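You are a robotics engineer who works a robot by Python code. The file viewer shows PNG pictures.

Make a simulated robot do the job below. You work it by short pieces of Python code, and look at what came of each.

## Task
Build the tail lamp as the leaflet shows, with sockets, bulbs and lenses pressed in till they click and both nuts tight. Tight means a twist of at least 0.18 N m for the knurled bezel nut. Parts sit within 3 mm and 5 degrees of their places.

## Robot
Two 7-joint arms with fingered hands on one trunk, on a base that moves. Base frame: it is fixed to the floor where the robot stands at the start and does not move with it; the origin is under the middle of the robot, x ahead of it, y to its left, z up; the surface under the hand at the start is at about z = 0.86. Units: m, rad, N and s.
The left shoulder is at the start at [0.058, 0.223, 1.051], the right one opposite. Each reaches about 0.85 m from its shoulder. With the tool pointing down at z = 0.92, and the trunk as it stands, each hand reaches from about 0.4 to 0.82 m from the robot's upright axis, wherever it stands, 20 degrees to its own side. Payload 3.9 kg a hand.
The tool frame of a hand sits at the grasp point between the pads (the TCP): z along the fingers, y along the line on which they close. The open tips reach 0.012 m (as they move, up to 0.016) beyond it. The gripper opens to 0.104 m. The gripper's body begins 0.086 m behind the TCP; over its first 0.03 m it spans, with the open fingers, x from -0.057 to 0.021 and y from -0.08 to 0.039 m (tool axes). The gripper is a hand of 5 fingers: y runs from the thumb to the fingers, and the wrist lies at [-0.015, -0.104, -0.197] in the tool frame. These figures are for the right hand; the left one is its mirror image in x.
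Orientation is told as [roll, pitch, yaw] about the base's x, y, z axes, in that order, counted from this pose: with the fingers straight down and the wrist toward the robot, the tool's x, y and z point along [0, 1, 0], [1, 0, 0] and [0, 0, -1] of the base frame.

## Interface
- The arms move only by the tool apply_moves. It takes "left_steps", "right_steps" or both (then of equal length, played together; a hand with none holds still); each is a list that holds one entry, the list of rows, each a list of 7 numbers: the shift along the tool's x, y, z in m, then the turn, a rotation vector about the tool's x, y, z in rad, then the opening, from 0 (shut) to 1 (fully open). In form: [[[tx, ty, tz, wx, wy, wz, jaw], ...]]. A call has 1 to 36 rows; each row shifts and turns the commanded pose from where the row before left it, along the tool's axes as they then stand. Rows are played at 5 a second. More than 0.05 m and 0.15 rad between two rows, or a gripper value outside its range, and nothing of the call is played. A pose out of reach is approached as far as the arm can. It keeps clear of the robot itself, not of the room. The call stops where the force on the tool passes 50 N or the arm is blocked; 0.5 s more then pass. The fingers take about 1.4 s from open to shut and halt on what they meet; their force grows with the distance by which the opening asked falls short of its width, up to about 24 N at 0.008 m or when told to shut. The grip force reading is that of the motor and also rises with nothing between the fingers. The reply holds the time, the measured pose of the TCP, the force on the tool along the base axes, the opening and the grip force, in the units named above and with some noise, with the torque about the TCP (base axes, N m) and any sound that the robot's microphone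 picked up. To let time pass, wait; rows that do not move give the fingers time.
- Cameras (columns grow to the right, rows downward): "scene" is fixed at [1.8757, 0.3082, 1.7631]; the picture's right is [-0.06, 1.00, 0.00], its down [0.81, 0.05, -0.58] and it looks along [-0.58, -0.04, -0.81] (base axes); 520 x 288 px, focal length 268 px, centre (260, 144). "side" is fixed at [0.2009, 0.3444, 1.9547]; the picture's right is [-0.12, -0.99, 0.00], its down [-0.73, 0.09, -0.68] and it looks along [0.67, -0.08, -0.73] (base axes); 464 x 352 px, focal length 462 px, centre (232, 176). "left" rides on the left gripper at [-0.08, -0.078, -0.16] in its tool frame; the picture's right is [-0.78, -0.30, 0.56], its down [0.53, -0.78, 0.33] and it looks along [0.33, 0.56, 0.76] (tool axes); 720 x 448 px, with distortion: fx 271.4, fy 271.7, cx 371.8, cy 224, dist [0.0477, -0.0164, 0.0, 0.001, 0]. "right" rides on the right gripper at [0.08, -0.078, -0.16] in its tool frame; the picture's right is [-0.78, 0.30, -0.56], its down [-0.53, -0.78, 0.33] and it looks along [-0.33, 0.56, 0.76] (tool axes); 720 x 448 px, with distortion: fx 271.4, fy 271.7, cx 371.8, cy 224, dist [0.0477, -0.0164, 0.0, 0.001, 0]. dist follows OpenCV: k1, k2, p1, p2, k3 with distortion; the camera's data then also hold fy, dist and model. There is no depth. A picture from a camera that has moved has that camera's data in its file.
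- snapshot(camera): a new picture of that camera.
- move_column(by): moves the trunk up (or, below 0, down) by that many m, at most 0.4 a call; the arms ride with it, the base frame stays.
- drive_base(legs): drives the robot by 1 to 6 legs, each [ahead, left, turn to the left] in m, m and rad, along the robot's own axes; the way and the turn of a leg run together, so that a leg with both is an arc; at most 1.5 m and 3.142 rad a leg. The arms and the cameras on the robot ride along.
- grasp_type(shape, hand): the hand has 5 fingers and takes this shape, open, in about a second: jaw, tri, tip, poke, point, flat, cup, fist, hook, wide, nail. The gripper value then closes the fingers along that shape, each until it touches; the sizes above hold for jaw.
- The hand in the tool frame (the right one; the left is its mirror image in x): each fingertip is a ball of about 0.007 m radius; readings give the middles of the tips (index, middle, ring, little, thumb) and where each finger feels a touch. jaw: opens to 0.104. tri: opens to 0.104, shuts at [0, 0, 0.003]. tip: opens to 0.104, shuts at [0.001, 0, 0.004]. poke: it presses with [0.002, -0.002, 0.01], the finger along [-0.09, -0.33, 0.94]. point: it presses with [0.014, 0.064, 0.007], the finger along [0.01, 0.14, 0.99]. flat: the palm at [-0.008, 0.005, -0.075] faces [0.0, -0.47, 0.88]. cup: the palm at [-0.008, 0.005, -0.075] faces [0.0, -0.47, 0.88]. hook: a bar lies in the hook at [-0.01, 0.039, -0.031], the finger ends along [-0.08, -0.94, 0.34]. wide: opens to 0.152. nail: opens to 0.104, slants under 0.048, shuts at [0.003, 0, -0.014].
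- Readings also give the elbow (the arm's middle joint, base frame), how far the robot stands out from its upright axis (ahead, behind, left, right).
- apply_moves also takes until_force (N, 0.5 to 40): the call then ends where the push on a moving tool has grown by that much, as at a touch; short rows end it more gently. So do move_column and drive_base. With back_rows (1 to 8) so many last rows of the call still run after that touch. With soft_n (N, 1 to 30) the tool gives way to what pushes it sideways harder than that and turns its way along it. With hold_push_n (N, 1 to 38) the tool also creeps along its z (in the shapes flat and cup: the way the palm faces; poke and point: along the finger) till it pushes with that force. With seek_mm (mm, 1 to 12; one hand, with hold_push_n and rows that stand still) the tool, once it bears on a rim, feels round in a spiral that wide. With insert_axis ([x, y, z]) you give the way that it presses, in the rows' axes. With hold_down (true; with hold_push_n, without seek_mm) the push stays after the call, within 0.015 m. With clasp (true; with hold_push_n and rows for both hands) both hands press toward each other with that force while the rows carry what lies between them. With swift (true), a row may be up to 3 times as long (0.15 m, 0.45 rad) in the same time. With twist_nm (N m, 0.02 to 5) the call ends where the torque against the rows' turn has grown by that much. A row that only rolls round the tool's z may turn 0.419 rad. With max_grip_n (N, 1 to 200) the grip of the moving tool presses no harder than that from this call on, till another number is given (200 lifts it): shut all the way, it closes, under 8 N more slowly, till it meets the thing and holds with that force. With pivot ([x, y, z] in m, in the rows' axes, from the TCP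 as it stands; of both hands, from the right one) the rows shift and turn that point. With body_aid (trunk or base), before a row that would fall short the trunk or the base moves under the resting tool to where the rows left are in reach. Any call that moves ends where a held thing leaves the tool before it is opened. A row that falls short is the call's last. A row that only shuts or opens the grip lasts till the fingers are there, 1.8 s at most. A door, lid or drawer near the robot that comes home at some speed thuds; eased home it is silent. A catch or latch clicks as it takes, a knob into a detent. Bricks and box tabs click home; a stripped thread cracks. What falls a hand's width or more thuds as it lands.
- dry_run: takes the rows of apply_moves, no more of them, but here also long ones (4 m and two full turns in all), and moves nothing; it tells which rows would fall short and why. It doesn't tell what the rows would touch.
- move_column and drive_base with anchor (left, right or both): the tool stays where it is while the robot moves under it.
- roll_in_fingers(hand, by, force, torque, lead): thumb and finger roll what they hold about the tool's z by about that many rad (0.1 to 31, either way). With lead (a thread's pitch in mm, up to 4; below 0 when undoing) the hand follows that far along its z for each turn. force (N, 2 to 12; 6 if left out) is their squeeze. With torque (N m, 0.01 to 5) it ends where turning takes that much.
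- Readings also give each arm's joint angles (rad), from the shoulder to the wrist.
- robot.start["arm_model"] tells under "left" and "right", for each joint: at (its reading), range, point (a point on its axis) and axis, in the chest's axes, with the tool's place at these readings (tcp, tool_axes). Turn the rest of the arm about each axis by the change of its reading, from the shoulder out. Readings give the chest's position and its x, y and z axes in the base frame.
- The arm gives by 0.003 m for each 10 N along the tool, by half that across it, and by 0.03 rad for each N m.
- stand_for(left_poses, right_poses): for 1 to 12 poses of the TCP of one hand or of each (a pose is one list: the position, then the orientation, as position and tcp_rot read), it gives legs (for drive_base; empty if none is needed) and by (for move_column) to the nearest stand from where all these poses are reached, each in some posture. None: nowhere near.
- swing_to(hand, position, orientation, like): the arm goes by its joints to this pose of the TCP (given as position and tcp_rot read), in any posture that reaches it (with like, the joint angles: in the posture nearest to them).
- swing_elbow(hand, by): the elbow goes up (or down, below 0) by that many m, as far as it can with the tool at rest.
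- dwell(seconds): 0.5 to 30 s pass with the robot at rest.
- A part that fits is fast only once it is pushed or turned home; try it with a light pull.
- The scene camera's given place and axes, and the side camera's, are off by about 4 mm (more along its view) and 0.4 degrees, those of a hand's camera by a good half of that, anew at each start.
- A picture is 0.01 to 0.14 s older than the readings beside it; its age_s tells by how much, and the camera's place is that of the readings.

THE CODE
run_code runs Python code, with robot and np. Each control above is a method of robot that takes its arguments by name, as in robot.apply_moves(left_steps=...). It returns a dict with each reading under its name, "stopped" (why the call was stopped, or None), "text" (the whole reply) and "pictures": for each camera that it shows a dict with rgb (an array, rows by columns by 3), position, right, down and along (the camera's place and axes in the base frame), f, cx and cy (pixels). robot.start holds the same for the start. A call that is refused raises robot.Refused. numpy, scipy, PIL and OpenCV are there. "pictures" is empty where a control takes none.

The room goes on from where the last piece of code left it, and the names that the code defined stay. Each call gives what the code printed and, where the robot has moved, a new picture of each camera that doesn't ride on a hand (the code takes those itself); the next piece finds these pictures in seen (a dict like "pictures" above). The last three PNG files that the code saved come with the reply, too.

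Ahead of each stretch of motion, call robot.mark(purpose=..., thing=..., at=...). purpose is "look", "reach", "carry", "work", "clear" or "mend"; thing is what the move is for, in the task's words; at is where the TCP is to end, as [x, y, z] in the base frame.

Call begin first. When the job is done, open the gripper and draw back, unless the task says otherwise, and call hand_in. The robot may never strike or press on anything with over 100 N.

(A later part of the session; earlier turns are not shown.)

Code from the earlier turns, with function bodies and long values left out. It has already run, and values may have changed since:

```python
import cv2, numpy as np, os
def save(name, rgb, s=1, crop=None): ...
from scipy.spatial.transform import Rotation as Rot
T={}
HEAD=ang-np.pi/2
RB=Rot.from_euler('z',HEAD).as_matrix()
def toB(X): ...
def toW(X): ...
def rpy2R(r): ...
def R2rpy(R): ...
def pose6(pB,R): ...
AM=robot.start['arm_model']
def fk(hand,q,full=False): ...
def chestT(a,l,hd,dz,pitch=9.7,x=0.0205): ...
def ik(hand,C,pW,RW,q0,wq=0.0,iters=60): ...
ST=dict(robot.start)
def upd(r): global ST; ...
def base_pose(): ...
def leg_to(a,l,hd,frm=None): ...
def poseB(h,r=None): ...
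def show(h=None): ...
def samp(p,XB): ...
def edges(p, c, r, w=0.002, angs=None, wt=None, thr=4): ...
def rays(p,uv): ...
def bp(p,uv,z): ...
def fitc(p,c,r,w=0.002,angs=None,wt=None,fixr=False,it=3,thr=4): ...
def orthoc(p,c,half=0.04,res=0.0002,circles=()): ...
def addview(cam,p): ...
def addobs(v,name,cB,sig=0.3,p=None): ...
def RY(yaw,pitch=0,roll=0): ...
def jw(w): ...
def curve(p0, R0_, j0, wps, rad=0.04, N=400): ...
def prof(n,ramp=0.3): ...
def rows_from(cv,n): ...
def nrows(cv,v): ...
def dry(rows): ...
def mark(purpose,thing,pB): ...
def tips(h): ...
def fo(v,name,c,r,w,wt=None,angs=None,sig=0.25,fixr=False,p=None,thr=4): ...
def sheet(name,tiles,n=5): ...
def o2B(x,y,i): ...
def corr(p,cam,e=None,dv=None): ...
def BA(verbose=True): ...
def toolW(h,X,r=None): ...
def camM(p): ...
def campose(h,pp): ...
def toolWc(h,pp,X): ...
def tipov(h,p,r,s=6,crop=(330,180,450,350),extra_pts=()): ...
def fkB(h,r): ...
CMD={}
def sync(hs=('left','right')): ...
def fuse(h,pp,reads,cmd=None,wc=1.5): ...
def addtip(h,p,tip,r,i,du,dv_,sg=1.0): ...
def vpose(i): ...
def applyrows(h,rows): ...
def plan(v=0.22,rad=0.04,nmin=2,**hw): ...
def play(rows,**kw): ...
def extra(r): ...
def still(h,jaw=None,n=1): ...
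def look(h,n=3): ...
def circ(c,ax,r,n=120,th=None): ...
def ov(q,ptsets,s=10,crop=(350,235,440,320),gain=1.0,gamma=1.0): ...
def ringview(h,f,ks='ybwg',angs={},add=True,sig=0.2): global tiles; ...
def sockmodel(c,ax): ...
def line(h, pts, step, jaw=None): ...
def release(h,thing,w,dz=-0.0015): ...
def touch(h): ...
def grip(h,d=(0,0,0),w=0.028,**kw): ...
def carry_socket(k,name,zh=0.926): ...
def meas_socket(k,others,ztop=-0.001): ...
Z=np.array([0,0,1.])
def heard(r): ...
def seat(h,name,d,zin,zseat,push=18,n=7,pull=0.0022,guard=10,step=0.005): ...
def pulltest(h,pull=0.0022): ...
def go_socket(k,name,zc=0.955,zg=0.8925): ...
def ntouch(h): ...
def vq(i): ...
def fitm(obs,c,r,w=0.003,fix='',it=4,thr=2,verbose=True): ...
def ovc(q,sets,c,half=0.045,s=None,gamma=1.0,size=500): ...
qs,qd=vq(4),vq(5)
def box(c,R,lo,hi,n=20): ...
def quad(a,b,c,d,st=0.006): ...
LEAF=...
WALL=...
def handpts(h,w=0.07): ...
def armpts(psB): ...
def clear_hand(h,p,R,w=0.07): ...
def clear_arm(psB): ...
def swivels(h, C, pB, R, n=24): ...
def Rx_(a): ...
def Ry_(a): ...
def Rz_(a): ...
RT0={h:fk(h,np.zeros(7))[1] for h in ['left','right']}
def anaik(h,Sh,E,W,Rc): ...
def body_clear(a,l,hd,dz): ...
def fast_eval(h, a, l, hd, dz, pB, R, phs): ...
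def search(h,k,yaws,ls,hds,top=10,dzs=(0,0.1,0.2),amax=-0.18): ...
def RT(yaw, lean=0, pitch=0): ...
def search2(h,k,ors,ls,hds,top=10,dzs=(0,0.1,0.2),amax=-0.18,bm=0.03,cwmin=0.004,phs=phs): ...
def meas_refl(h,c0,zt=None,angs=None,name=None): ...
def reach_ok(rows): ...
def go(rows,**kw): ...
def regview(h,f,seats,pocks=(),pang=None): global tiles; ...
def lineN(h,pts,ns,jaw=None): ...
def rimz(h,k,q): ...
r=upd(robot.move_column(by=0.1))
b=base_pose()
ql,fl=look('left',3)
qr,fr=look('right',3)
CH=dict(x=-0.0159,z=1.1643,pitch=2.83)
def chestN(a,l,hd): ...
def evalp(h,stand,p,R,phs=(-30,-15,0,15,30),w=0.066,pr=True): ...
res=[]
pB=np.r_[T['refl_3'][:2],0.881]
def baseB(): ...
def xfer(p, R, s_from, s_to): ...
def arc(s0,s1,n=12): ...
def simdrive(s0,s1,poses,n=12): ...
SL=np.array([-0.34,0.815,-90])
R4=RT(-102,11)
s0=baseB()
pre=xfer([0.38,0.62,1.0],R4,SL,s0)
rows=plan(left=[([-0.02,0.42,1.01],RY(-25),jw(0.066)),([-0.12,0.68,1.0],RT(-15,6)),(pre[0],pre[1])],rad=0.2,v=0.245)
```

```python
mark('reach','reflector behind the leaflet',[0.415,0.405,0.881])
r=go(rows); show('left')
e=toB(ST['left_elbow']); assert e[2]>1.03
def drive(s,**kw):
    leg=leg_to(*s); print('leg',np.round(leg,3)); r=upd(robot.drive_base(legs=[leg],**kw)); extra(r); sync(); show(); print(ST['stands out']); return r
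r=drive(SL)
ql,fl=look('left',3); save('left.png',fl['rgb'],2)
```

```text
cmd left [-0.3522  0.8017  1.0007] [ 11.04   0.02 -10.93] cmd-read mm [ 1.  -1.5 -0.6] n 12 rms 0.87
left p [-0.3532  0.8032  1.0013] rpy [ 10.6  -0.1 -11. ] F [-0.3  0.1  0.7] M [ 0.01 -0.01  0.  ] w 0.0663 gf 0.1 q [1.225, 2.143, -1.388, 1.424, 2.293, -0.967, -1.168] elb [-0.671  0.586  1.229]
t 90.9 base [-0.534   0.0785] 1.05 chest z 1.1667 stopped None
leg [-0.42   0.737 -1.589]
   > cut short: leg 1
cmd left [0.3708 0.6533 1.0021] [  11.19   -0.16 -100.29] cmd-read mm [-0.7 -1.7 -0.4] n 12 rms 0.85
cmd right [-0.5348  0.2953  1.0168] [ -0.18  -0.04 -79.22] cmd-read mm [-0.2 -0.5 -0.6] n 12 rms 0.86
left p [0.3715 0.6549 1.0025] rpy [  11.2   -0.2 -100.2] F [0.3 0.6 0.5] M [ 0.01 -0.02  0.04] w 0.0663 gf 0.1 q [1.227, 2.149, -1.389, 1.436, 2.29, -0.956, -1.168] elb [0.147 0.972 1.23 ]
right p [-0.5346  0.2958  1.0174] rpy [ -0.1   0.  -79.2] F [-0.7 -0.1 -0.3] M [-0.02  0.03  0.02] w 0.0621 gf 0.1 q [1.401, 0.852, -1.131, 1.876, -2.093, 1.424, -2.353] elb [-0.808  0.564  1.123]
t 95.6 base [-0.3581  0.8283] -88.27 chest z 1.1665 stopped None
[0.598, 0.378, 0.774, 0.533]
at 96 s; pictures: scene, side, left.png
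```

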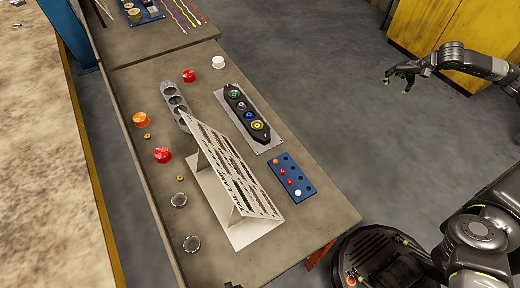

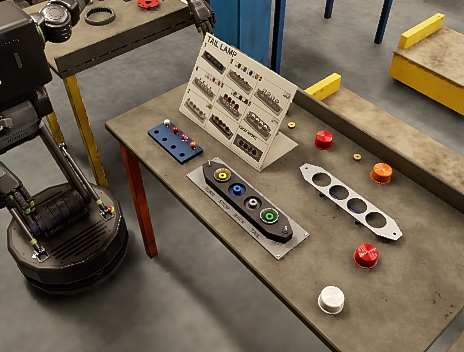

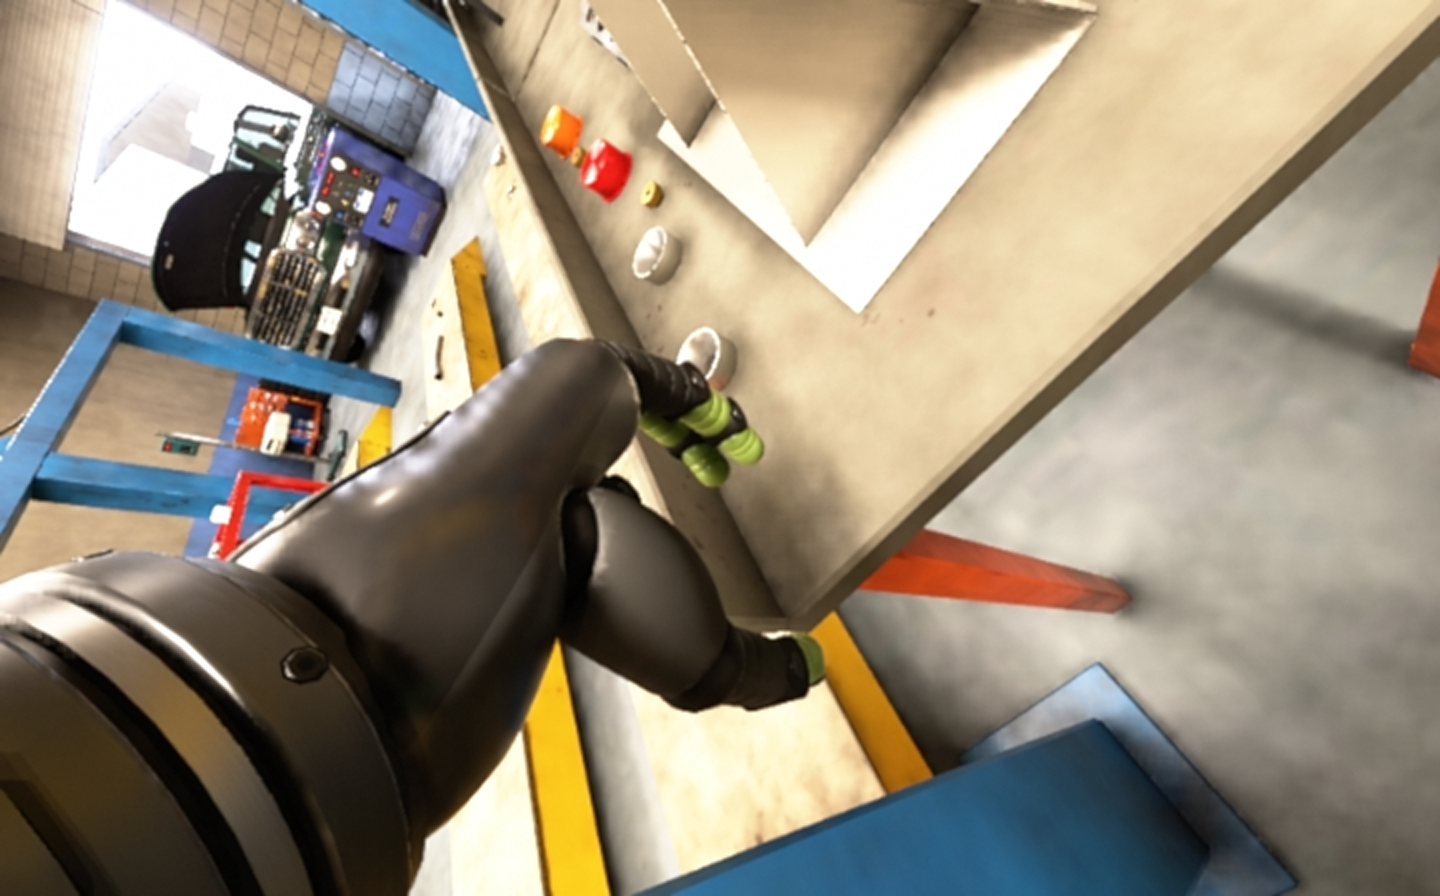

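```python
print('post',bp(ql,[(550,361),(604,428),(484,381)],0.01))
print('wall foot',bp(ql,[(392,307),(361,243),(322,172)],0.861),'wall top',bp(ql,[(356,312),(292,168),(245,55)],0.92))
c3,_=fitm([(ql,None,[1,1,1]),(qs,None,[1,1,1])],T['refl_3'],0.0265,0.005,fix='zr'); 
c4,_=fitm([(ql,np.arange(150,400,6),[1,1,1]),(qs,None,[1,1,1])],T['refl_4'],0.0265,0.005,fix='zr')
save('o1.png',np.hstack([ovc(ql,[circ(c,Z,0.0258),circ(c-[0,0,0.02],Z,0.0258)],c,0.05,size=600,gamma=1.8) for c in (c3,c4)]))
save('o2.png',ov(ql,[LEAF[::7],WALL[::5]],2,(0,0,720,448)))
CH['z']=ST['chest position'][2]; s0=baseB()
for o in [(-102,11),(-100,13),(-100,15),(-96,13)]:
    print(o)
    for p in [(0.415,0.405,0.880),(0.415,0.405,0.92),(0.41,0.48,0.93)]: evalp('left',s0,p,RT(*o),phs=(0,15,30))
    rows=plan(left=[([0.405,0.50,0.93],RT(*o)),([0.415,0.405,0.915],None),([0.415,0.405,0.88],None)]); print(reach_ok(rows))
```

```text
post [[0.5959 0.7057 0.01  ]
 [0.6022 0.8946 0.01  ]
 [0.8387 0.6511 0.01  ]]
wall foot [[0.4708 0.6095 0.861 ]
 [0.4658 0.4965 0.861 ]
 [0.4667 0.2895 0.861 ]] wall top [[ 0.4781  0.6122  0.92  ]
 [ 0.4833  0.29    0.92  ]
 [ 0.4786 -0.4692  0.92  ]]
fit [0.3953 0.2389 0.881 ] 0.0265 med 0.39 [60, 53]
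fit [0.4138 0.4037 0.881 ] 0.0265 med 0.5 [31, 52]
(-102, 11)
[0.415 0.405 0.88 ] hand 70 wall 15 arm [] marg [] q4 [] elb []
[0.415 0.405 0.92 ] hand 50 wall 38 arm [] marg [] q4 [] elb []
[0.41 0.48 0.93] hand 87 wall 44 arm [114, 114, 114] marg ['0.82j4', '0.56j5', '0.25j5'] q4 [np.float64(0.85)] elb [[0.19, 0.78, 1.2]]
True
(-100, 13)
[0.415 0.405 0.88 ] hand 64 wall 16 arm [61, 59, 56] marg ['0.42j4', '0.42j4', '0.23j5'] q4 [np.float64(0.46)] elb [[0.17, 0.69, 1.14]]
[0.415 0.405 0.92 ] hand 45 wall 40 arm [59, 58, 56] marg ['0.50j4', '0.50j4', '0.25j5'] q4 [np.float64(0.53)] elb [[0.18, 0.7, 1.17]]
[0.41 0.48 0.93] hand 81 wall 45 arm [106, 106, 106] marg ['0.84j1', '0.62j5', '0.30j5'] q4 [np.float64(0.94)] elb [[0.19, 0.79, 1.21]]
True
(-100, 15)
[0.415 0.405 0.88 ] hand 62 wall 18 arm [64, 62, 58] marg ['0.53j4', '0.53j4', '0.26j5'] q4 [np.float64(0.56)] elb [[0.18, 0.71, 1.15]]
[0.415 0.405 0.92 ] hand 43 wall 40 arm [60, 59, 58] marg ['0.59j4', '0.59j4', '0.24j3'] q4 [np.float64(0.62)] elb [[0.18, 0.71, 1.18]]
[0.41 0.48 0.93] hand 81 wall 45 arm [101, 101, 101] marg ['0.58j1', '0.66j5', '0.33j5'] q4 [np.float64(0.99)] elb [[0.19, 0.8, 1.21]]
True
(-96, 13)
[0.415 0.405 0.88 ] hand 57 wall 15 arm [62, 59, 56] marg ['0.52j4', '0.52j4', '0.29j5'] q4 [np.float64(0.56)] elb [[0.18, 0.7, 1.15]]
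[0.415 0.405 0.92 ] hand 37 wall 42 arm [58, 57, 56] marg ['0.58j4', '0.58j4', '0.24j3'] q4 [np.float64(0.62)] elb [[0.18, 0.71, 1.18]]
[0.41 0.48 0.93] hand 72 wall 48 arm [99, 99, 99] marg ['0.62j1', '0.69j5', '0.37j5'] q4 [np.float64(0.99)] elb [[0.19, 0.8, 1.21]]
True
at 96 s; pictures: scene, side, o1.png, o2.png
```

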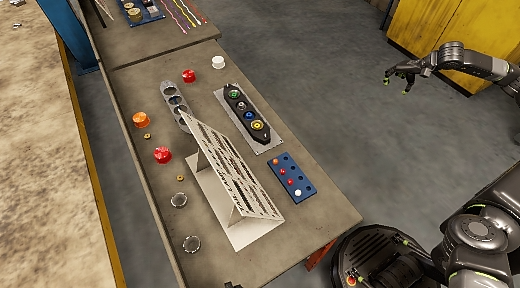

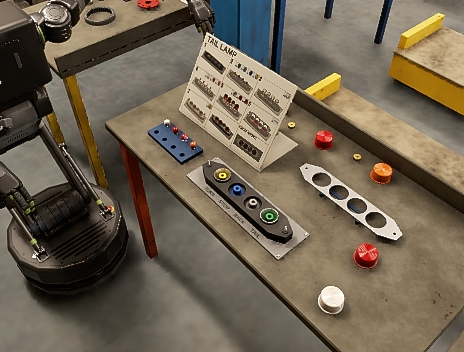

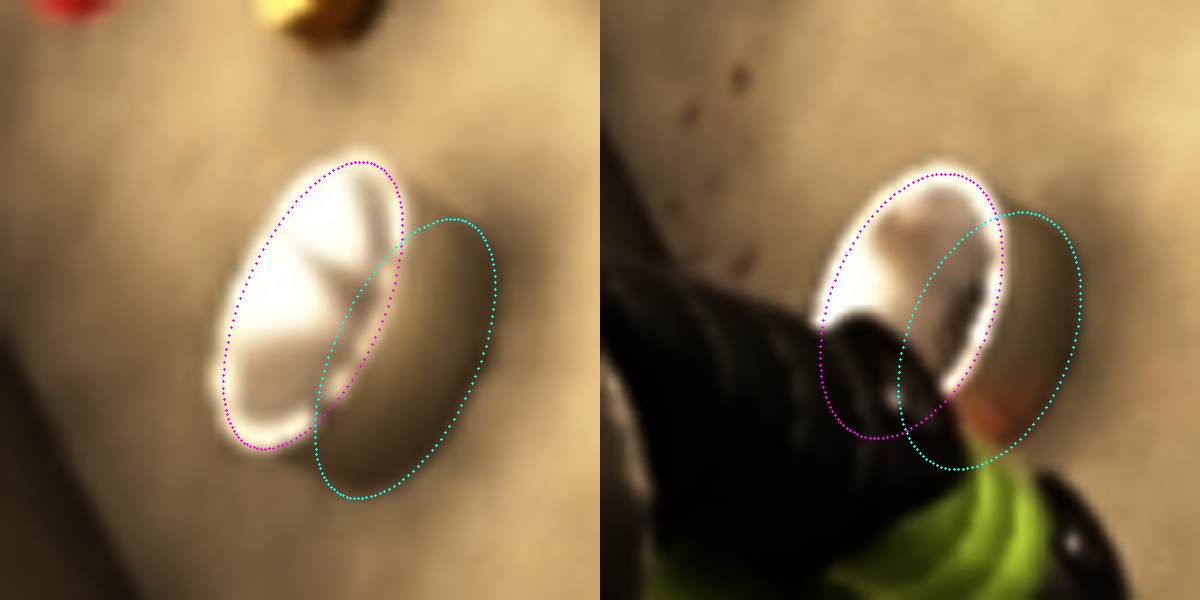

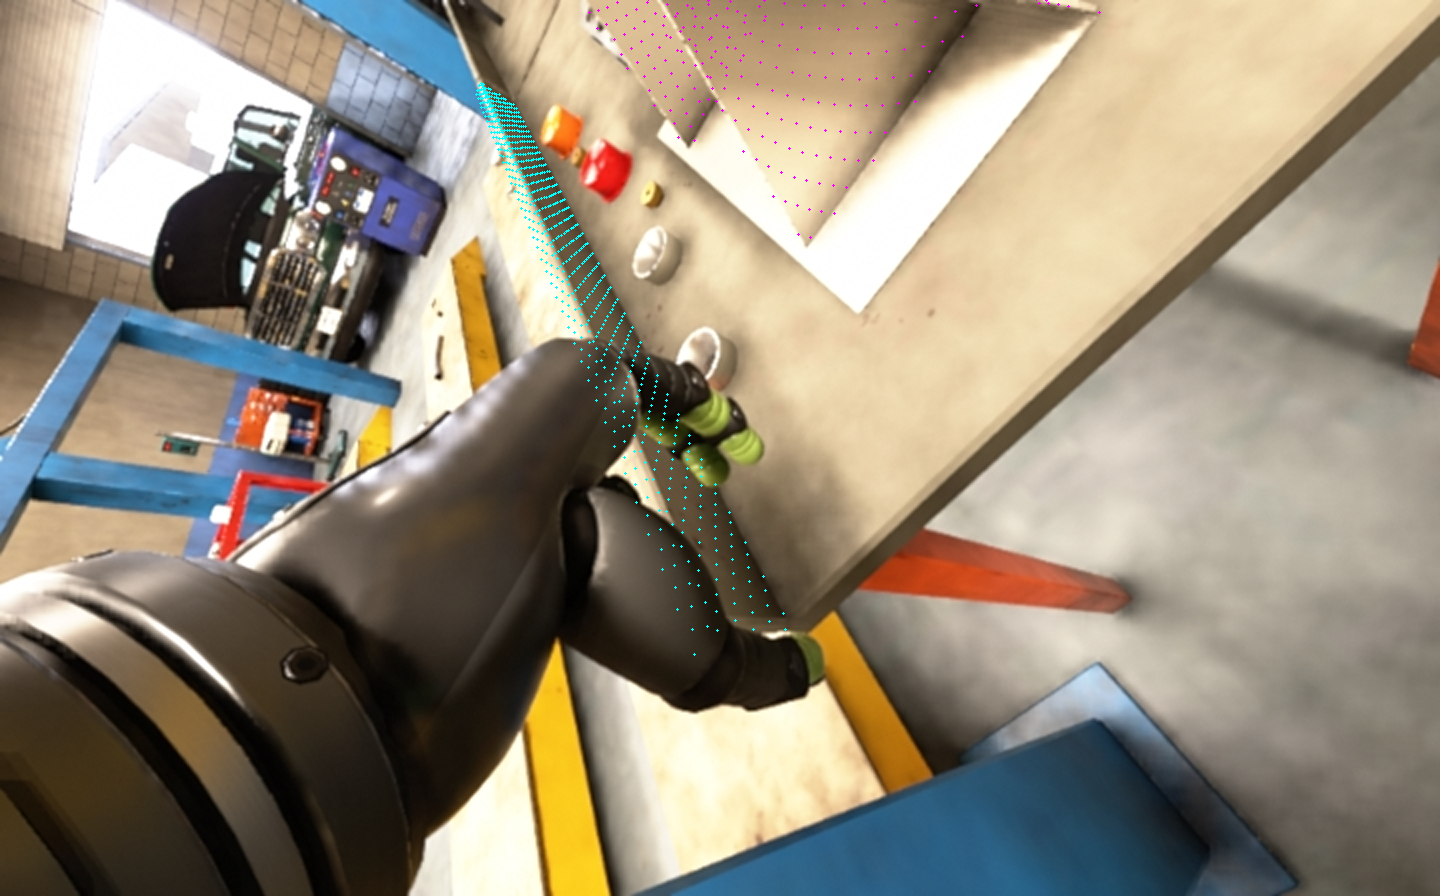

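```python
R4=RT(-101,12); t4=np.r_[c4[:2],0.8768]-R4@[0,0,0.0035]; print(t4)
mark('reach','reflector behind the leaflet',t4)
rows=plan(left=[([0.402,0.51,0.94],R4,jw(0.066)),(np.r_[t4[:2],0.922],None),(t4,None)],rad=0.02,v=0.16)
r=go(rows); show('left')
cl,ol,i1,q,f=meas_refl('left',c4); save('o1.png',i1); save('left.png',f['rgb'],2); print('offset from grasp centre',cl-(campose('left',f)[0]+R4@[0,0,0.0035]))
```

```text
[0.4131 0.4039 0.8802]
cmd left [0.4132 0.4035 0.8804] [  12.     -0.02 -101.02] cmd-read mm [ 0.  -0.3  1. ] n 12 rms 0.93
left p [0.4132 0.4038 0.8794] rpy [  11.8    0.1 -100.7] F [-0.5  0.2  1.1] M [ 0.02  0.01 -0.03] w 0.0663 gf 0.1 q [1.183, 1.227, -1.178, 0.471, 2.051, -0.974, -1.269] elb [0.177 0.703 1.121]
t 99.3 base [-0.3583  0.8283] -88.27 chest z 1.1671 stopped None
fit [0.4146 0.4025 0.881 ] 0.0263 med 0.4 [57]
left refl [0.4146 0.4025 0.881 ] in tool [ 0.0022  0.0011 -0.0006]
offset from grasp centre [ 0.0011 -0.0013  0.0044]
at 99 s; pictures: scene, side, o1.png, left.png
```

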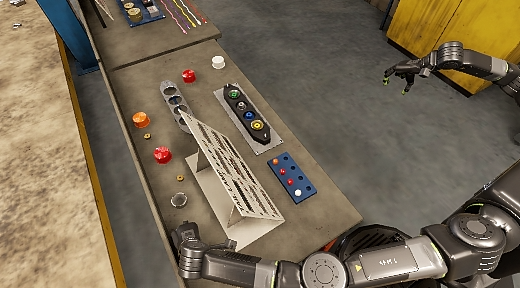

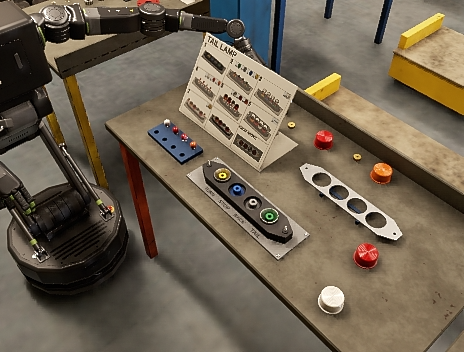

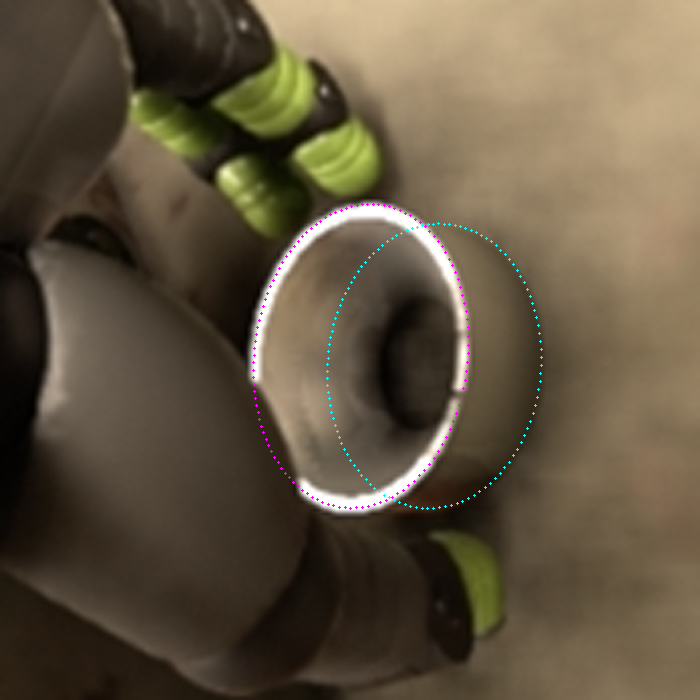

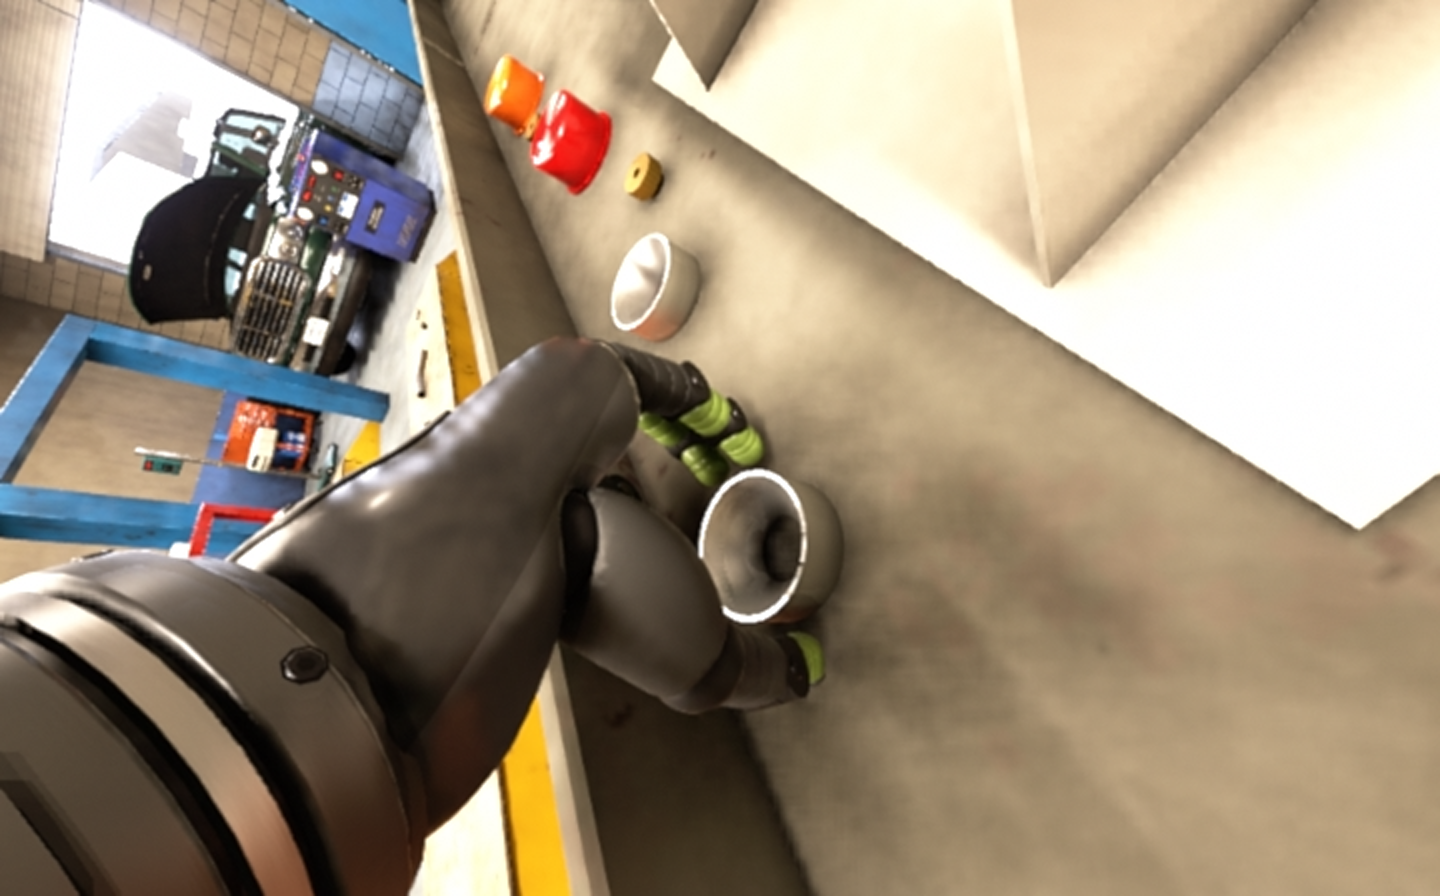

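```python
Q4=q
r=play({'left':[[0.001,0.001,0,0,0,0,jw(0.06)]]+still('left',0)},max_grip_n=12); show('left'); tips('left')
cl,ol,i1,q,f=meas_refl('left',c4); save('o1.png',i1); a_,R_=campose('left',f); IN4=(ol,R_.T@Z); print(IN4)
c3,_=fitm([(Q4,None,[1,1,1])],c3,0.0265,0.004,fix='zr')
pB=np.r_[c3[:2],0.88]
for st in [(-0.27,-0.06,80),(-0.27,-0.1,85),(-0.28,-0.1,75)]:
    for o in [(90,0),(100,0),(110,-5),(120,-10)]:
        print(st,o,end=' '); sw=evalp('right',st,pB,RT(*o),phs=(-20,0,20)); print('      ',[s[1].round(2).tolist() for s in sw])
for p in [(0.39,0.12,0.93),(0.39,0.0,0.96),(0.39,-0.08,1.0)]:
    sw=evalp('right',(-0.27,-0.06,80),p,RT(100,0),phs=(-20,0,20)); print('      ',[s[1].round(2).tolist() for s in sw])
```

```text
> left_touch: [[-0.0095, 0.0245, 0.0042], [0.0054, 0.0242, 0.0031], -, -, [-0.0003, -0.026, 0.0028]]
cmd left [0.4139 0.4024 0.8806] [  11.98    0.02 -101.02] cmd-read mm [ 0.1 -0.8  0.2] n 12 rms 0.91
left p [0.4139 0.4032 0.8804] rpy [  11.8    0.1 -100.9] F [-0.6 -0.3 -0.2] M [-0.01 -0.04 -0.01] w 0.0459 gf 12.3 q [1.19, 1.223, -1.178, 0.464, 2.047, -0.977, -1.271] elb [0.176 0.7   1.117]
t 100.8 base [-0.3583  0.8283] -88.27 chest z 1.1671 stopped None
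left [[-0.009, 0.0288, 0.0048], [0.009, 0.0292, 0.0038], [0.0251, -0.0069, -0.0556], [0.0355, -0.008, -0.063], [0.0, -0.0318, 0.0029]]
fit [0.4154 0.4029 0.881 ] 0.0263 med 0.21 [58]
left refl [0.4154 0.4029 0.881 ] in tool [ 0.0017 -0.0006  0.0002]
(array([ 0.0017, -0.0006,  0.0002]), array([ 0.2042, -0.0012, -0.9789]))
fit [0.3955 0.2362 0.881 ] 0.0265 med 0.45 [60]
(-0.27, -0.06, 80) (90, 0) [0.396 0.236 0.88 ] hand 29 wall 17 arm [57, 52, 45] marg ['0.39j7', '0.41j7', '0.53j7'] q4 [np.float64(1.39)] elb [[0.28, -0.12, 1.18]]
       [[-0.12, 1.22, 0.35, 1.39, -1.64, 1.09, 2.61], [-0.42, 1.42, 0.36, 1.39, -1.37, 0.86, 2.59], [0.28, 1.65, -0.61, 1.39, -1.01, 0.65, 2.47]]
(-0.27, -0.06, 80) (100, 0) [0.396 0.236 0.88 ] hand 47 wall 21 arm [61, 57, 51] marg ['0.63j7', '0.68j7', '0.83j7'] q4 [np.float64(1.29)] elb [[0.28, -0.11, 1.18]]
       [[-0.0, 1.23, 0.25, 1.29, -1.52, 1.16, 2.37], [-0.16, 1.43, 0.11, 1.29, -1.22, 0.95, 2.32], [-0.26, 1.63, -0.07, 1.29, -0.85, 0.77, 2.17]]
(-0.27, -0.06, 80) (110, -5) [0.396 0.236 0.88 ] hand 54 wall 30 arm [61, 56, 51] marg ['0.82j6', '0.89j7', '0.82j1'] q4 [np.float64(1.28)] elb [[0.28, -0.11, 1.18]]
       [[0.01, 1.24, 0.23, 1.28, -1.48, 1.19, 2.17], [-0.12, 1.43, 0.08, 1.28, -1.18, 0.98, 2.11], [-0.33, 1.64, -0.0, 1.28, -0.81, 0.8, 1.96]]
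(-0.27, -0.06, 80) (120, -10) [0.396 0.236 0.88 ] hand 68 wall 41 arm [62, 57, 52] marg ['0.80j6', '1.01j6', '0.82j1'] q4 [np.float64(1.28)] elb [[0.28, -0.11, 1.18]]
       [[0.01, 1.23, 0.23, 1.28, -1.44, 1.21, 1.95], [-0.12, 1.43, 0.08, 1.28, -1.14, 1.0, 1.89], [-0.34, 1.63, 0.0, 1.28, -0.76, 0.83, 1.73]]
(-0.27, -0.1, 85) (90, 0) [0.396 0.236 0.88 ] hand 29 wall 17 arm [59, 54, 47] marg ['0.37j7', '0.39j7', '0.51j7'] q4 [np.float64(1.34)] elb [[0.28, -0.12, 1.18]]
       [[-0.19, 1.22, 0.44, 1.34, -1.65, 1.08, 2.63], [-0.57, 1.4, 0.52, 1.34, -1.37, 0.86, 2.61], [0.67, 1.65, -1.0, 1.34, -1.01, 0.65, 2.49]]
(-0.27, -0.1, 85) (100, 0) [0.396 0.236 0.88 ] hand 47 wall 21 arm [62, 58, 52] marg ['0.62j7', '0.67j7', '0.81j7'] q4 [np.float64(1.24)] elb [[0.28, -0.11, 1.17]]
       [[-0.09, 1.24, 0.34, 1.24, -1.52, 1.15, 2.38], [-0.35, 1.42, 0.31, 1.24, -1.22, 0.95, 2.33], [0.26, 1.63, -0.59, 1.24, -0.84, 0.77, 2.19]]
(-0.27, -0.1, 85) (110, -5) [0.396 0.236 0.88 ] hand 54 wall 30 arm [62, 57, 52] marg ['0.83j7', '0.83j1', '0.94j2'] q4 [np.float64(1.24)] elb [[0.28, -0.11, 1.17]]
       [[-0.07, 1.24, 0.33, 1.24, -1.49, 1.18, 2.17], [-0.32, 1.43, 0.28, 1.24, -1.18, 0.97, 2.12], [0.18, 1.63, -0.51, 1.24, -0.81, 0.8, 1.97]]
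(-0.27, -0.1, 85) (120, -10) [0.396 0.236 0.88 ] hand 68 wall 41 arm [63, 59, 53] marg ['0.81j6', '0.84j1', '0.94j2'] q4 [np.float64(1.23)] elb [[0.28, -0.11, 1.17]]
       [[-0.07, 1.24, 0.33, 1.23, -1.45, 1.2, 1.96], [-0.32, 1.42, 0.28, 1.23, -1.14, 1.0, 1.9], [0.19, 1.62, -0.52, 1.23, -0.76, 0.83, 1.74]]
(-0.28, -0.1, 75) (90, 0) [0.396 0.236 0.88 ] hand 29 wall 17 arm [53, 49, 42] marg ['0.42j7', '0.44j7', '0.45j3'] q4 [np.float64(1.17)] elb [[0.27, -0.12, 1.17]]
       [[0.64, 1.18, -0.42, 1.17, -1.62, 1.07, 2.58], [1.05, 1.32, -1.1, 1.17, -1.32, 0.87, 2.56], [1.79, 1.31, -2.12, 1.17, -0.95, 0.69, 2.44]]
(-0.28, -0.1, 75) (100, 0) [0.396 0.236 0.88 ] hand 47 wall 21 arm [55, 52, 46] marg ['0.68j7', '0.72j7', '0.52j3'] q4 [np.float64(1.05)] elb [[0.27, -0.11, 1.17]]
       [[0.76, 1.16, -0.52, 1.05, -1.5, 1.14, 2.33], [1.13, 1.28, -1.18, 1.05, -1.17, 0.97, 2.28], [1.71, 1.27, -2.04, 1.05, -0.79, 0.82, 2.15]]
(-0.28, -0.1, 75) (110, -5) [0.396 0.236 0.88 ] hand 54 wall 30 arm [55, 51, 45] marg ['0.84j6', '0.94j7', '0.53j3'] q4 [np.float64(1.04)] elb [[0.27, -0.1, 1.17]]
       [[0.78, 1.16, -0.53, 1.04, -1.47, 1.17, 2.12], [1.14, 1.27, -1.19, 1.04, -1.14, 0.99, 2.07], [1.71, 1.27, -2.04, 1.04, -0.76, 0.85, 1.93]]
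(-0.28, -0.1, 75) (120, -10) [0.396 0.236 0.88 ] hand 68 wall 41 arm [56, 52, 47] marg ['0.82j6', '0.99j6', '0.54j3'] q4 [np.float64(1.04)] elb [[0.27, -0.1, 1.17]]
       [[0.77, 1.16, -0.53, 1.04, -1.42, 1.19, 1.91], [1.14, 1.27, -1.18, 1.04, -1.1, 1.02, 1.85], [1.7, 1.27, -2.03, 1.04, -0.72, 0.88, 1.71]]
[0.39 0.12 0.93] hand 46 wall 53 arm [85, 99, 99] marg ['0.52j3', '0.63j2', '0.64j2'] q4 [np.float64(1.54)] elb [[0.25, -0.21, 1.21]]
       [[2.35, 2.01, -2.04, 1.54, -1.42, 1.3, 2.34], [1.79, 1.93, -1.78, 1.54, -1.15, 1.06, 2.27], [1.11, 1.93, -1.41, 1.54, -0.8, 0.85, 2.09]]
[0.39 0.   0.96] hand 130 wall 71 arm [98, 170, 170] marg ['0.35j2', '0.36j2', '0.36j2'] q4 [np.float64(1.59)] elb [[0.2, -0.29, 1.23]]
       [[2.04, 2.22, -1.67, 1.59, -1.29, 1.45, 2.18], [1.64, 2.2, -1.6, 1.59, -1.03, 1.21, 2.07], [1.23, 2.21, -1.52, 1.59, -0.71, 1.01, 1.89]]
[ 0.39 -0.08  1.  ] hand 154 wall 94 arm [122, 170, 170] marg ['0.24j2', '0.22j2', '0.20j2'] q4 [np.float64(1.53)] elb [[0.16, -0.32, 1.25]]
       [[1.88, 2.32, -1.46, 1.53, -1.18, 1.58, 2.06], [1.55, 2.35, -1.48, 1.53, -0.93, 1.37, 1.93], [1.22, 2.37, -1.5, 1.53, -0.63, 1.19, 1.75]]
at 101 s; pictures: scene, side, o1.png
```

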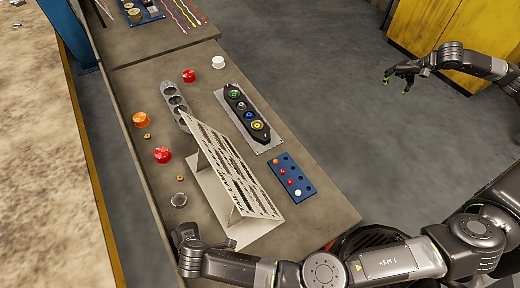

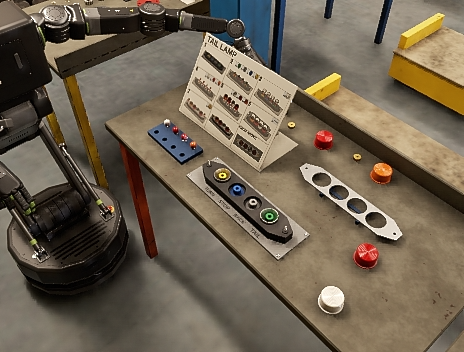

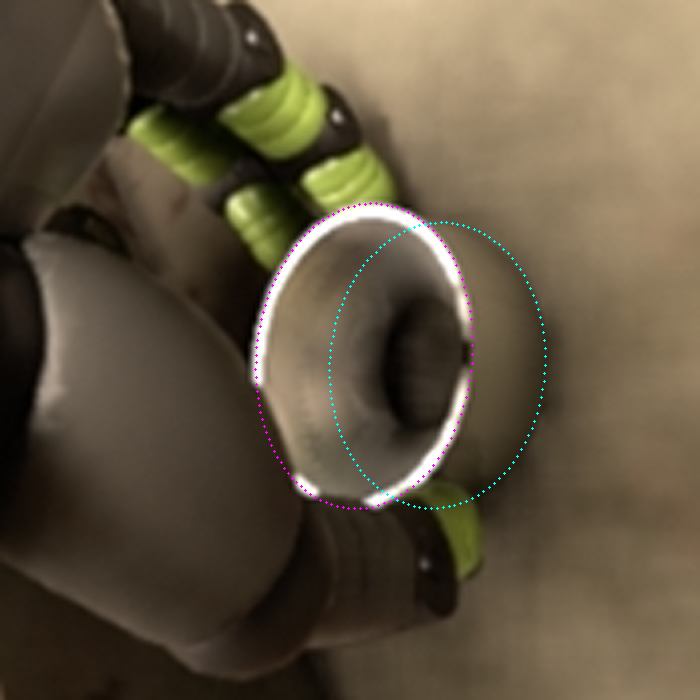

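```python
mark('carry','reflector',[0.37,0.65,1.01])
p0=CMD['left'][0]
r=go(plan(left=[(p0+[-0.002,0,0.045],None),([0.40,0.52,0.95],None),([0.365,0.65,1.01],None)],rad=0.03,v=0.2)); show('left')
def anaik(h,Sh,E,W,Rc):
    sgn=1 if h=='left' else -1
    a=E-Sh; b=W-E; a=a/np.linalg.norm(a); b=b/np.linalg.norm(b); ax=np.cross(a,b); bend=np.arctan2(np.linalg.norm(ax),a@b); ax/=np.linalg.norm(ax)
    q4=bend+0.0632+0.0637
    ua=Rot.from_rotvec(-0.0632*ax).apply(a)
    zl=-ua; yl=-ax; R3=np.array([np.cross(yl,zl),yl,zl]).T
    e=Rot.from_matrix(R3).as_euler('YXZ')
    c=[(e[0],e[1],e[2]),(e[0]+np.pi,np.pi-e[1],e[2]+np.pi)]
    R4_=R3@Ry_(-q4); M=R4_.T@Rc@RT0[h].T
    f=Rot.from_matrix(M).as_euler('ZYZ'); g=[(f[0],f[1],f[2]),(f[0]+np.pi,-f[1],f[2]+np.pi)]
    rng=np.array(AM[h]['range']); best=None
    wr=lambda x:(x+np.pi)%(2*np.pi)-np.pi
    for e in c:
        for f in g:
            q=wr(np.array([-e[0],sgn*e[1],sgn*e[2],q4,sgn*f[0],-f[1],sgn*f[2]]))
            if q[5]>0: continue
            m=np.minimum(q-rng[:,0],rng[:,1]-q).min()-0.05*abs(q[0]-1.3)
            if best is None or m>best[0]: best=(m,q)
    return best[1]
SR=np.array([-0.275,-0.08,80]); R3_=RT(105,-3); s0=baseB()
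preR=xfer([0.385,0.0,0.98],R3_,SR,s0); print(preR[0],np.degrees(R2rpy(preR[1])))
sw=swivels('right',chestN(*s0),preR[0],preR[1],(0,10,20)); print([s[1].round(2) for s in sw])
qgoal=sw[1][1]; qnow=np.array(ST['right_joint angles']); cp,cR=np.array(ST['chest position']),np.array(ST['chest axes']).T
pa,pb=CMD['right'][0],preR[0]
for u in np.linspace(0,1,9):
    t_,_=fk('right',qnow+u*(qgoal-qnow)); X=toB(cp+cR@t_); d=X-pa; n=(pb-pa)/np.linalg.norm(pb-pa); print(X.round(2),round(np.linalg.norm(d-n*(d@n)),3))
simdrive(s0,SR,{'left':CMD['left'],'right':preR})
```

```text
> left_touch: [[-0.009, 0.0236, 0.0043], [0.0077, 0.0238, 0.004], -, -, [-0.0009, -0.0262, 0.0035]]
cmd left [0.3652 0.6501 1.0095] [  11.98    0.02 -101.01] cmd-read mm [-0.4 -0.8 -0.2] n 12 rms 0.9
left p [0.3655 0.6509 1.0097] rpy [  11.8   -0.1 -100.8] F [-0.3  0.4  0. ] M [0.03 0.01 0.  ] w 0.0429 gf 12.3 q [1.229, 2.161, -1.361, 1.473, 2.26, -0.958, -1.134] elb [0.149 0.975 1.231]
t 104.2 base [-0.3583  0.8283] -88.27 chest z 1.1657 stopped None
[-0.9882  0.6158  0.98  ] [ -3.      0.    -63.272]
[array([ 1.58,  2.17, -1.52,  1.6 ,  2.13, -1.22, -1.11]), array([ 1.37,  2.17, -1.47,  1.6 ,  2.28, -1.12, -1.2 ]), array([ 1.16,  2.19, -1.43,  1.6 ,  2.45, -1.02, -1.3 ])]
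[-0.53  0.3   1.02] 0.005
[-0.5   0.34  1.03] 0.06
[-0.5   0.34  1.11] 0.107
[-0.59  0.29  1.2 ] 0.186
[-0.77  0.25  1.23] 0.277
[-0.95  0.28  1.17] 0.307
[-1.06  0.39  1.07] 0.244
[-1.06  0.52  0.99] 0.121
[-0.98  0.62  0.98] 0.004
[ -0.36   0.83 -88.27] leg 0.342 | left [0.37 0.65 1.01] hand 0.139 arm 0.131 elb [0.15 0.98 1.19] | right [-0.99  0.62  0.98] hand 1.068 arm 0.110 elb [-0.87  0.96  1.17]
[ -0.47   0.79 -72.97] leg 0.420 | left [0.27 0.81 1.01] hand 0.252 arm 0.131 elb [-0.02  1.07  1.19] | right [-1.03  0.42  0.98] hand 1.094 arm 0.110 elb [-1.    0.78  1.17]
[ -0.57   0.72 -57.68] leg 0.489 | left [0.14 0.94 1.01] hand 0.381 arm 0.131 elb [-0.21  1.11  1.19] | right [-1.01  0.22  0.98] hand 1.075 arm 0.110 elb [-1.08  0.57  1.17]
[ -0.65   0.63 -42.38] leg 0.553 | left [-0.02  1.02  1.01] hand 0.502 arm 0.131 elb [-0.41  1.1   1.19] | right [-0.94  0.03  0.98] hand 1.007 arm 0.110 elb [-1.1   0.35  1.17]
[ -0.71   0.52 -27.08] leg 0.606 | left [-0.2   1.07  1.01] hand 0.611 arm 0.131 elb [-0.59  1.03  1.19] | right [-0.82 -0.14  0.98] hand 0.912 arm 0.110 elb [-1.07  0.13  1.17]
[ -0.73   0.4  -11.78] leg 0.645 | left [-0.39  1.06  1.01] hand 0.709 arm 0.131 elb [-0.75  0.93  1.19] | right [-0.67 -0.26  0.98] hand 0.803 arm 0.110 elb [-0.97 -0.07  1.17]
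[-0.72  0.28  3.51] leg 0.674 | left [-0.56  1.    1.01] hand 0.799 arm 0.131 elb [-0.88  0.78  1.19] | right [-0.48 -0.35  0.98] hand 0.682 arm 0.110 elb [-0.83 -0.24  1.17]
[-0.67  0.16 18.81] leg 0.693 | left [-0.72  0.91  1.01] hand 0.879 arm 0.131 elb [-0.96  0.6   1.19] | right [-0.29 -0.38  0.98] hand 0.554 arm 0.110 elb [-0.65 -0.36  1.17]
[-0.6   0.06 34.11] leg 0.701 | left [-0.84  0.77  1.01] hand 0.945 arm 0.131 elb [-1.    0.41  1.19] | right [-0.09 -0.36  0.98] hand 0.426 arm 0.110 elb [-0.44 -0.44  1.17]
[-0.51 -0.01 49.41] leg 0.674 | left [-0.92  0.61  1.01] hand 0.996 arm 0.131 elb [-0.98  0.22  1.19] | right [ 0.1  -0.28  0.98] hand 0.295 arm 0.110 elb [-0.22 -0.45  1.17]
[-0.4  -0.06 64.7 ] leg 0.571 | left [-0.96  0.43  1.01] hand 1.031 arm 0.131 elb [-0.92  0.04  1.19] | right [ 0.26 -0.16  0.98] hand 0.169 arm 0.110 elb [ 0.   -0.41  1.17]
[-0.28 -0.08 80.  ] leg 0.503 | left [-0.95  0.24  1.01] hand 1.007 arm 0.131 elb [-0.8  -0.12  1.19] | right [0.38 0.   0.98] hand 0.113 arm 0.110 elb [ 0.2  -0.31  1.17]
at 104 s; pictures: scene, side
```

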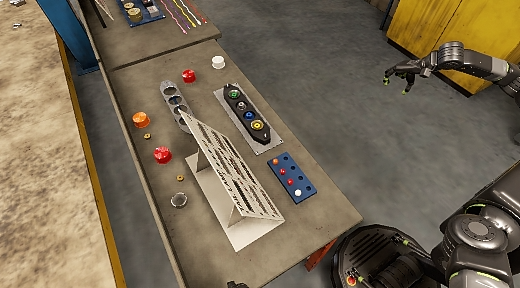

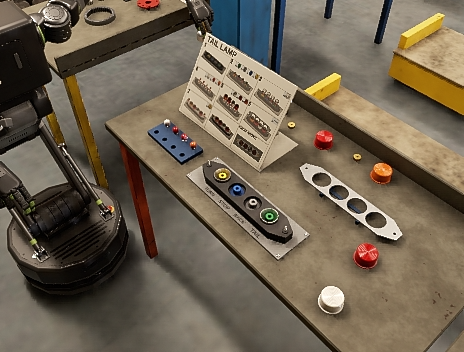

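```python
mark('reach','last reflector behind the leaflet',[c3[0],c3[1],0.881])
try:
    r=upd(robot.swing_to(hand='right',position=[float(x) for x in toW(preR[0])],orientation=[float(x) for x in R2rpy(RB@preR[1])],like=[float(x) for x in qgoal])); extra(r); sync(); show()
except robot.Refused as e: print('refused',e)
```

```text
> left_touch: [[-0.0094, 0.0241, 0.0041], [0.0066, 0.0241, 0.0035], -, -, [-0.001, -0.0258, 0.0034]]
cmd left [0.3652 0.6501 1.0095] [  11.98    0.01 -101.02] cmd-read mm [ 1.3 -1.9  0.6] n 12 rms 0.92
cmd right [-0.9881  0.6158  0.9802] [ -2.98   0.01 -63.29] cmd-read mm [1.3 0.8 0.9] n 12 rms 0.85
left p [0.3639 0.652  1.0089] rpy [  11.8   -0.1 -100.9] F [ 0.3  0.4 -1.4] M [ 0.03  0.01 -0.01] w 0.0432 gf 12.2 q [1.229, 2.152, -1.368, 1.47, 2.257, -0.951, -1.134] elb [0.149 0.971 1.232]
right p [-0.9894  0.615   0.9793] rpy [ -3.   -0.2 -63.5] F [-0.5  0.7  0.1] M [-0.01  0.03  0.02] w 0.0621 gf 0.1 q [1.395, 2.157, -1.487, 1.578, 2.265, -1.126, -1.19] elb [-0.868  0.952  1.206]
t 111.2 base [-0.3583  0.8283] -88.27 chest z 1.1695 stopped None
at 111 s; pictures: scene, side
```

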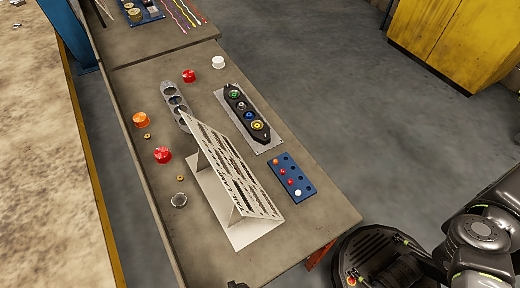

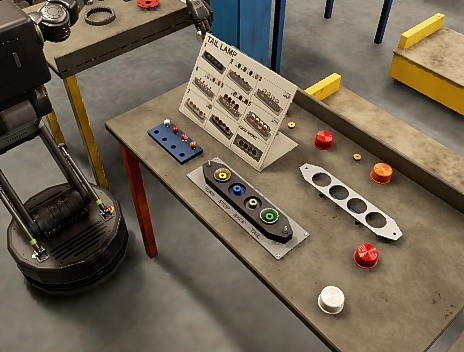

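```python
def eqleg(b0,b1):
    dth=(b1[2]-b0[2]+np.pi)%(2*np.pi)-np.pi; d=Rz_(b0[2])[:2,:2].T@(np.array(b1[:2])-b0[:2])
    if abs(dth)>1e-4: d=np.linalg.solve(np.array([[np.sin(dth),-(1-np.cos(dth))],[1-np.cos(dth),np.sin(dth)]])/dth,d)
    return np.r_[d,dth]
print(eqleg([0,0,0],[0.8489,0.6819,-0.96]),[0.460,1.036,-0.976]); print(eqleg([0.8489,0.6819,-0.96],base_pose()),[-0.42,0.737,-1.589])
```

```text
[ 0.4554  1.0362 -0.96  ] [0.46, 1.036, -0.976]
[-0.4324  0.7364 -1.559 ] [-0.42, 0.737, -1.589]
at 111 s; pictures: none, as the robot has not moved
```

```python
def drive(s,**kw):
    leg=leg_to(*s); leg[2]/=0.982; b0=base_pose(); r=upd(robot.drive_base(legs=[leg],**kw)); print('leg',np.round(leg,3),'got',eqleg(b0,base_pose())); extra(r); sync(); show(); print(ST['stands out']); return r
r=drive([-0.285,-0.08,80])
qr,fr=look('right',3); save('right.png',fr['rgb'],2)
```

```text
leg [ 0.205 -1.329  2.991] got [ 0.2163 -1.3155  2.951 ]
   > left_touch: [[-0.0065, 0.0244, 0.0047], [0.007, 0.0253, 0.0038], -, -, [-0.0001, -0.0257, 0.0025]]
   > cut short: leg 1
cmd left [-0.9466  0.238   1.0101] [11.83 -0.05 68.39] cmd-read mm [ 0.6  0.4 -1.4] n 12 rms 0.86
cmd right [0.3893 0.018  0.9798] [ -2.86  -0.11 105.77] cmd-read mm [ 1.2  0.6 -2.2] n 12 rms 0.9
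left p [-0.9472  0.2375  1.0115] rpy [11.8 -0.2 68.3] F [-0.8 -0.6  0.3] M [ 0.04 -0.04  0.02] w 0.0428 gf 11.8 q [1.229, 2.154, -1.368, 1.47, 2.257, -0.951, -1.134] elb [-0.795 -0.118  1.234]
right p [0.3882 0.0174 0.982 ] rpy [ -3.   -0.2 105.7] F [-0.4  0.5  0.2] M [-0.   -0.02 -0.02] w 0.0621 gf 0.0 q [1.395, 2.159, -1.487, 1.578, 2.265, -1.127, -1.19] elb [ 0.208 -0.29   1.205]
t 118.7 base [-0.2704 -0.0668] 80.81 chest z 1.1693 stopped None
[0.265, 0.379, 0.766, 0.747]
at 119 s; pictures: scene, side, right.png
```

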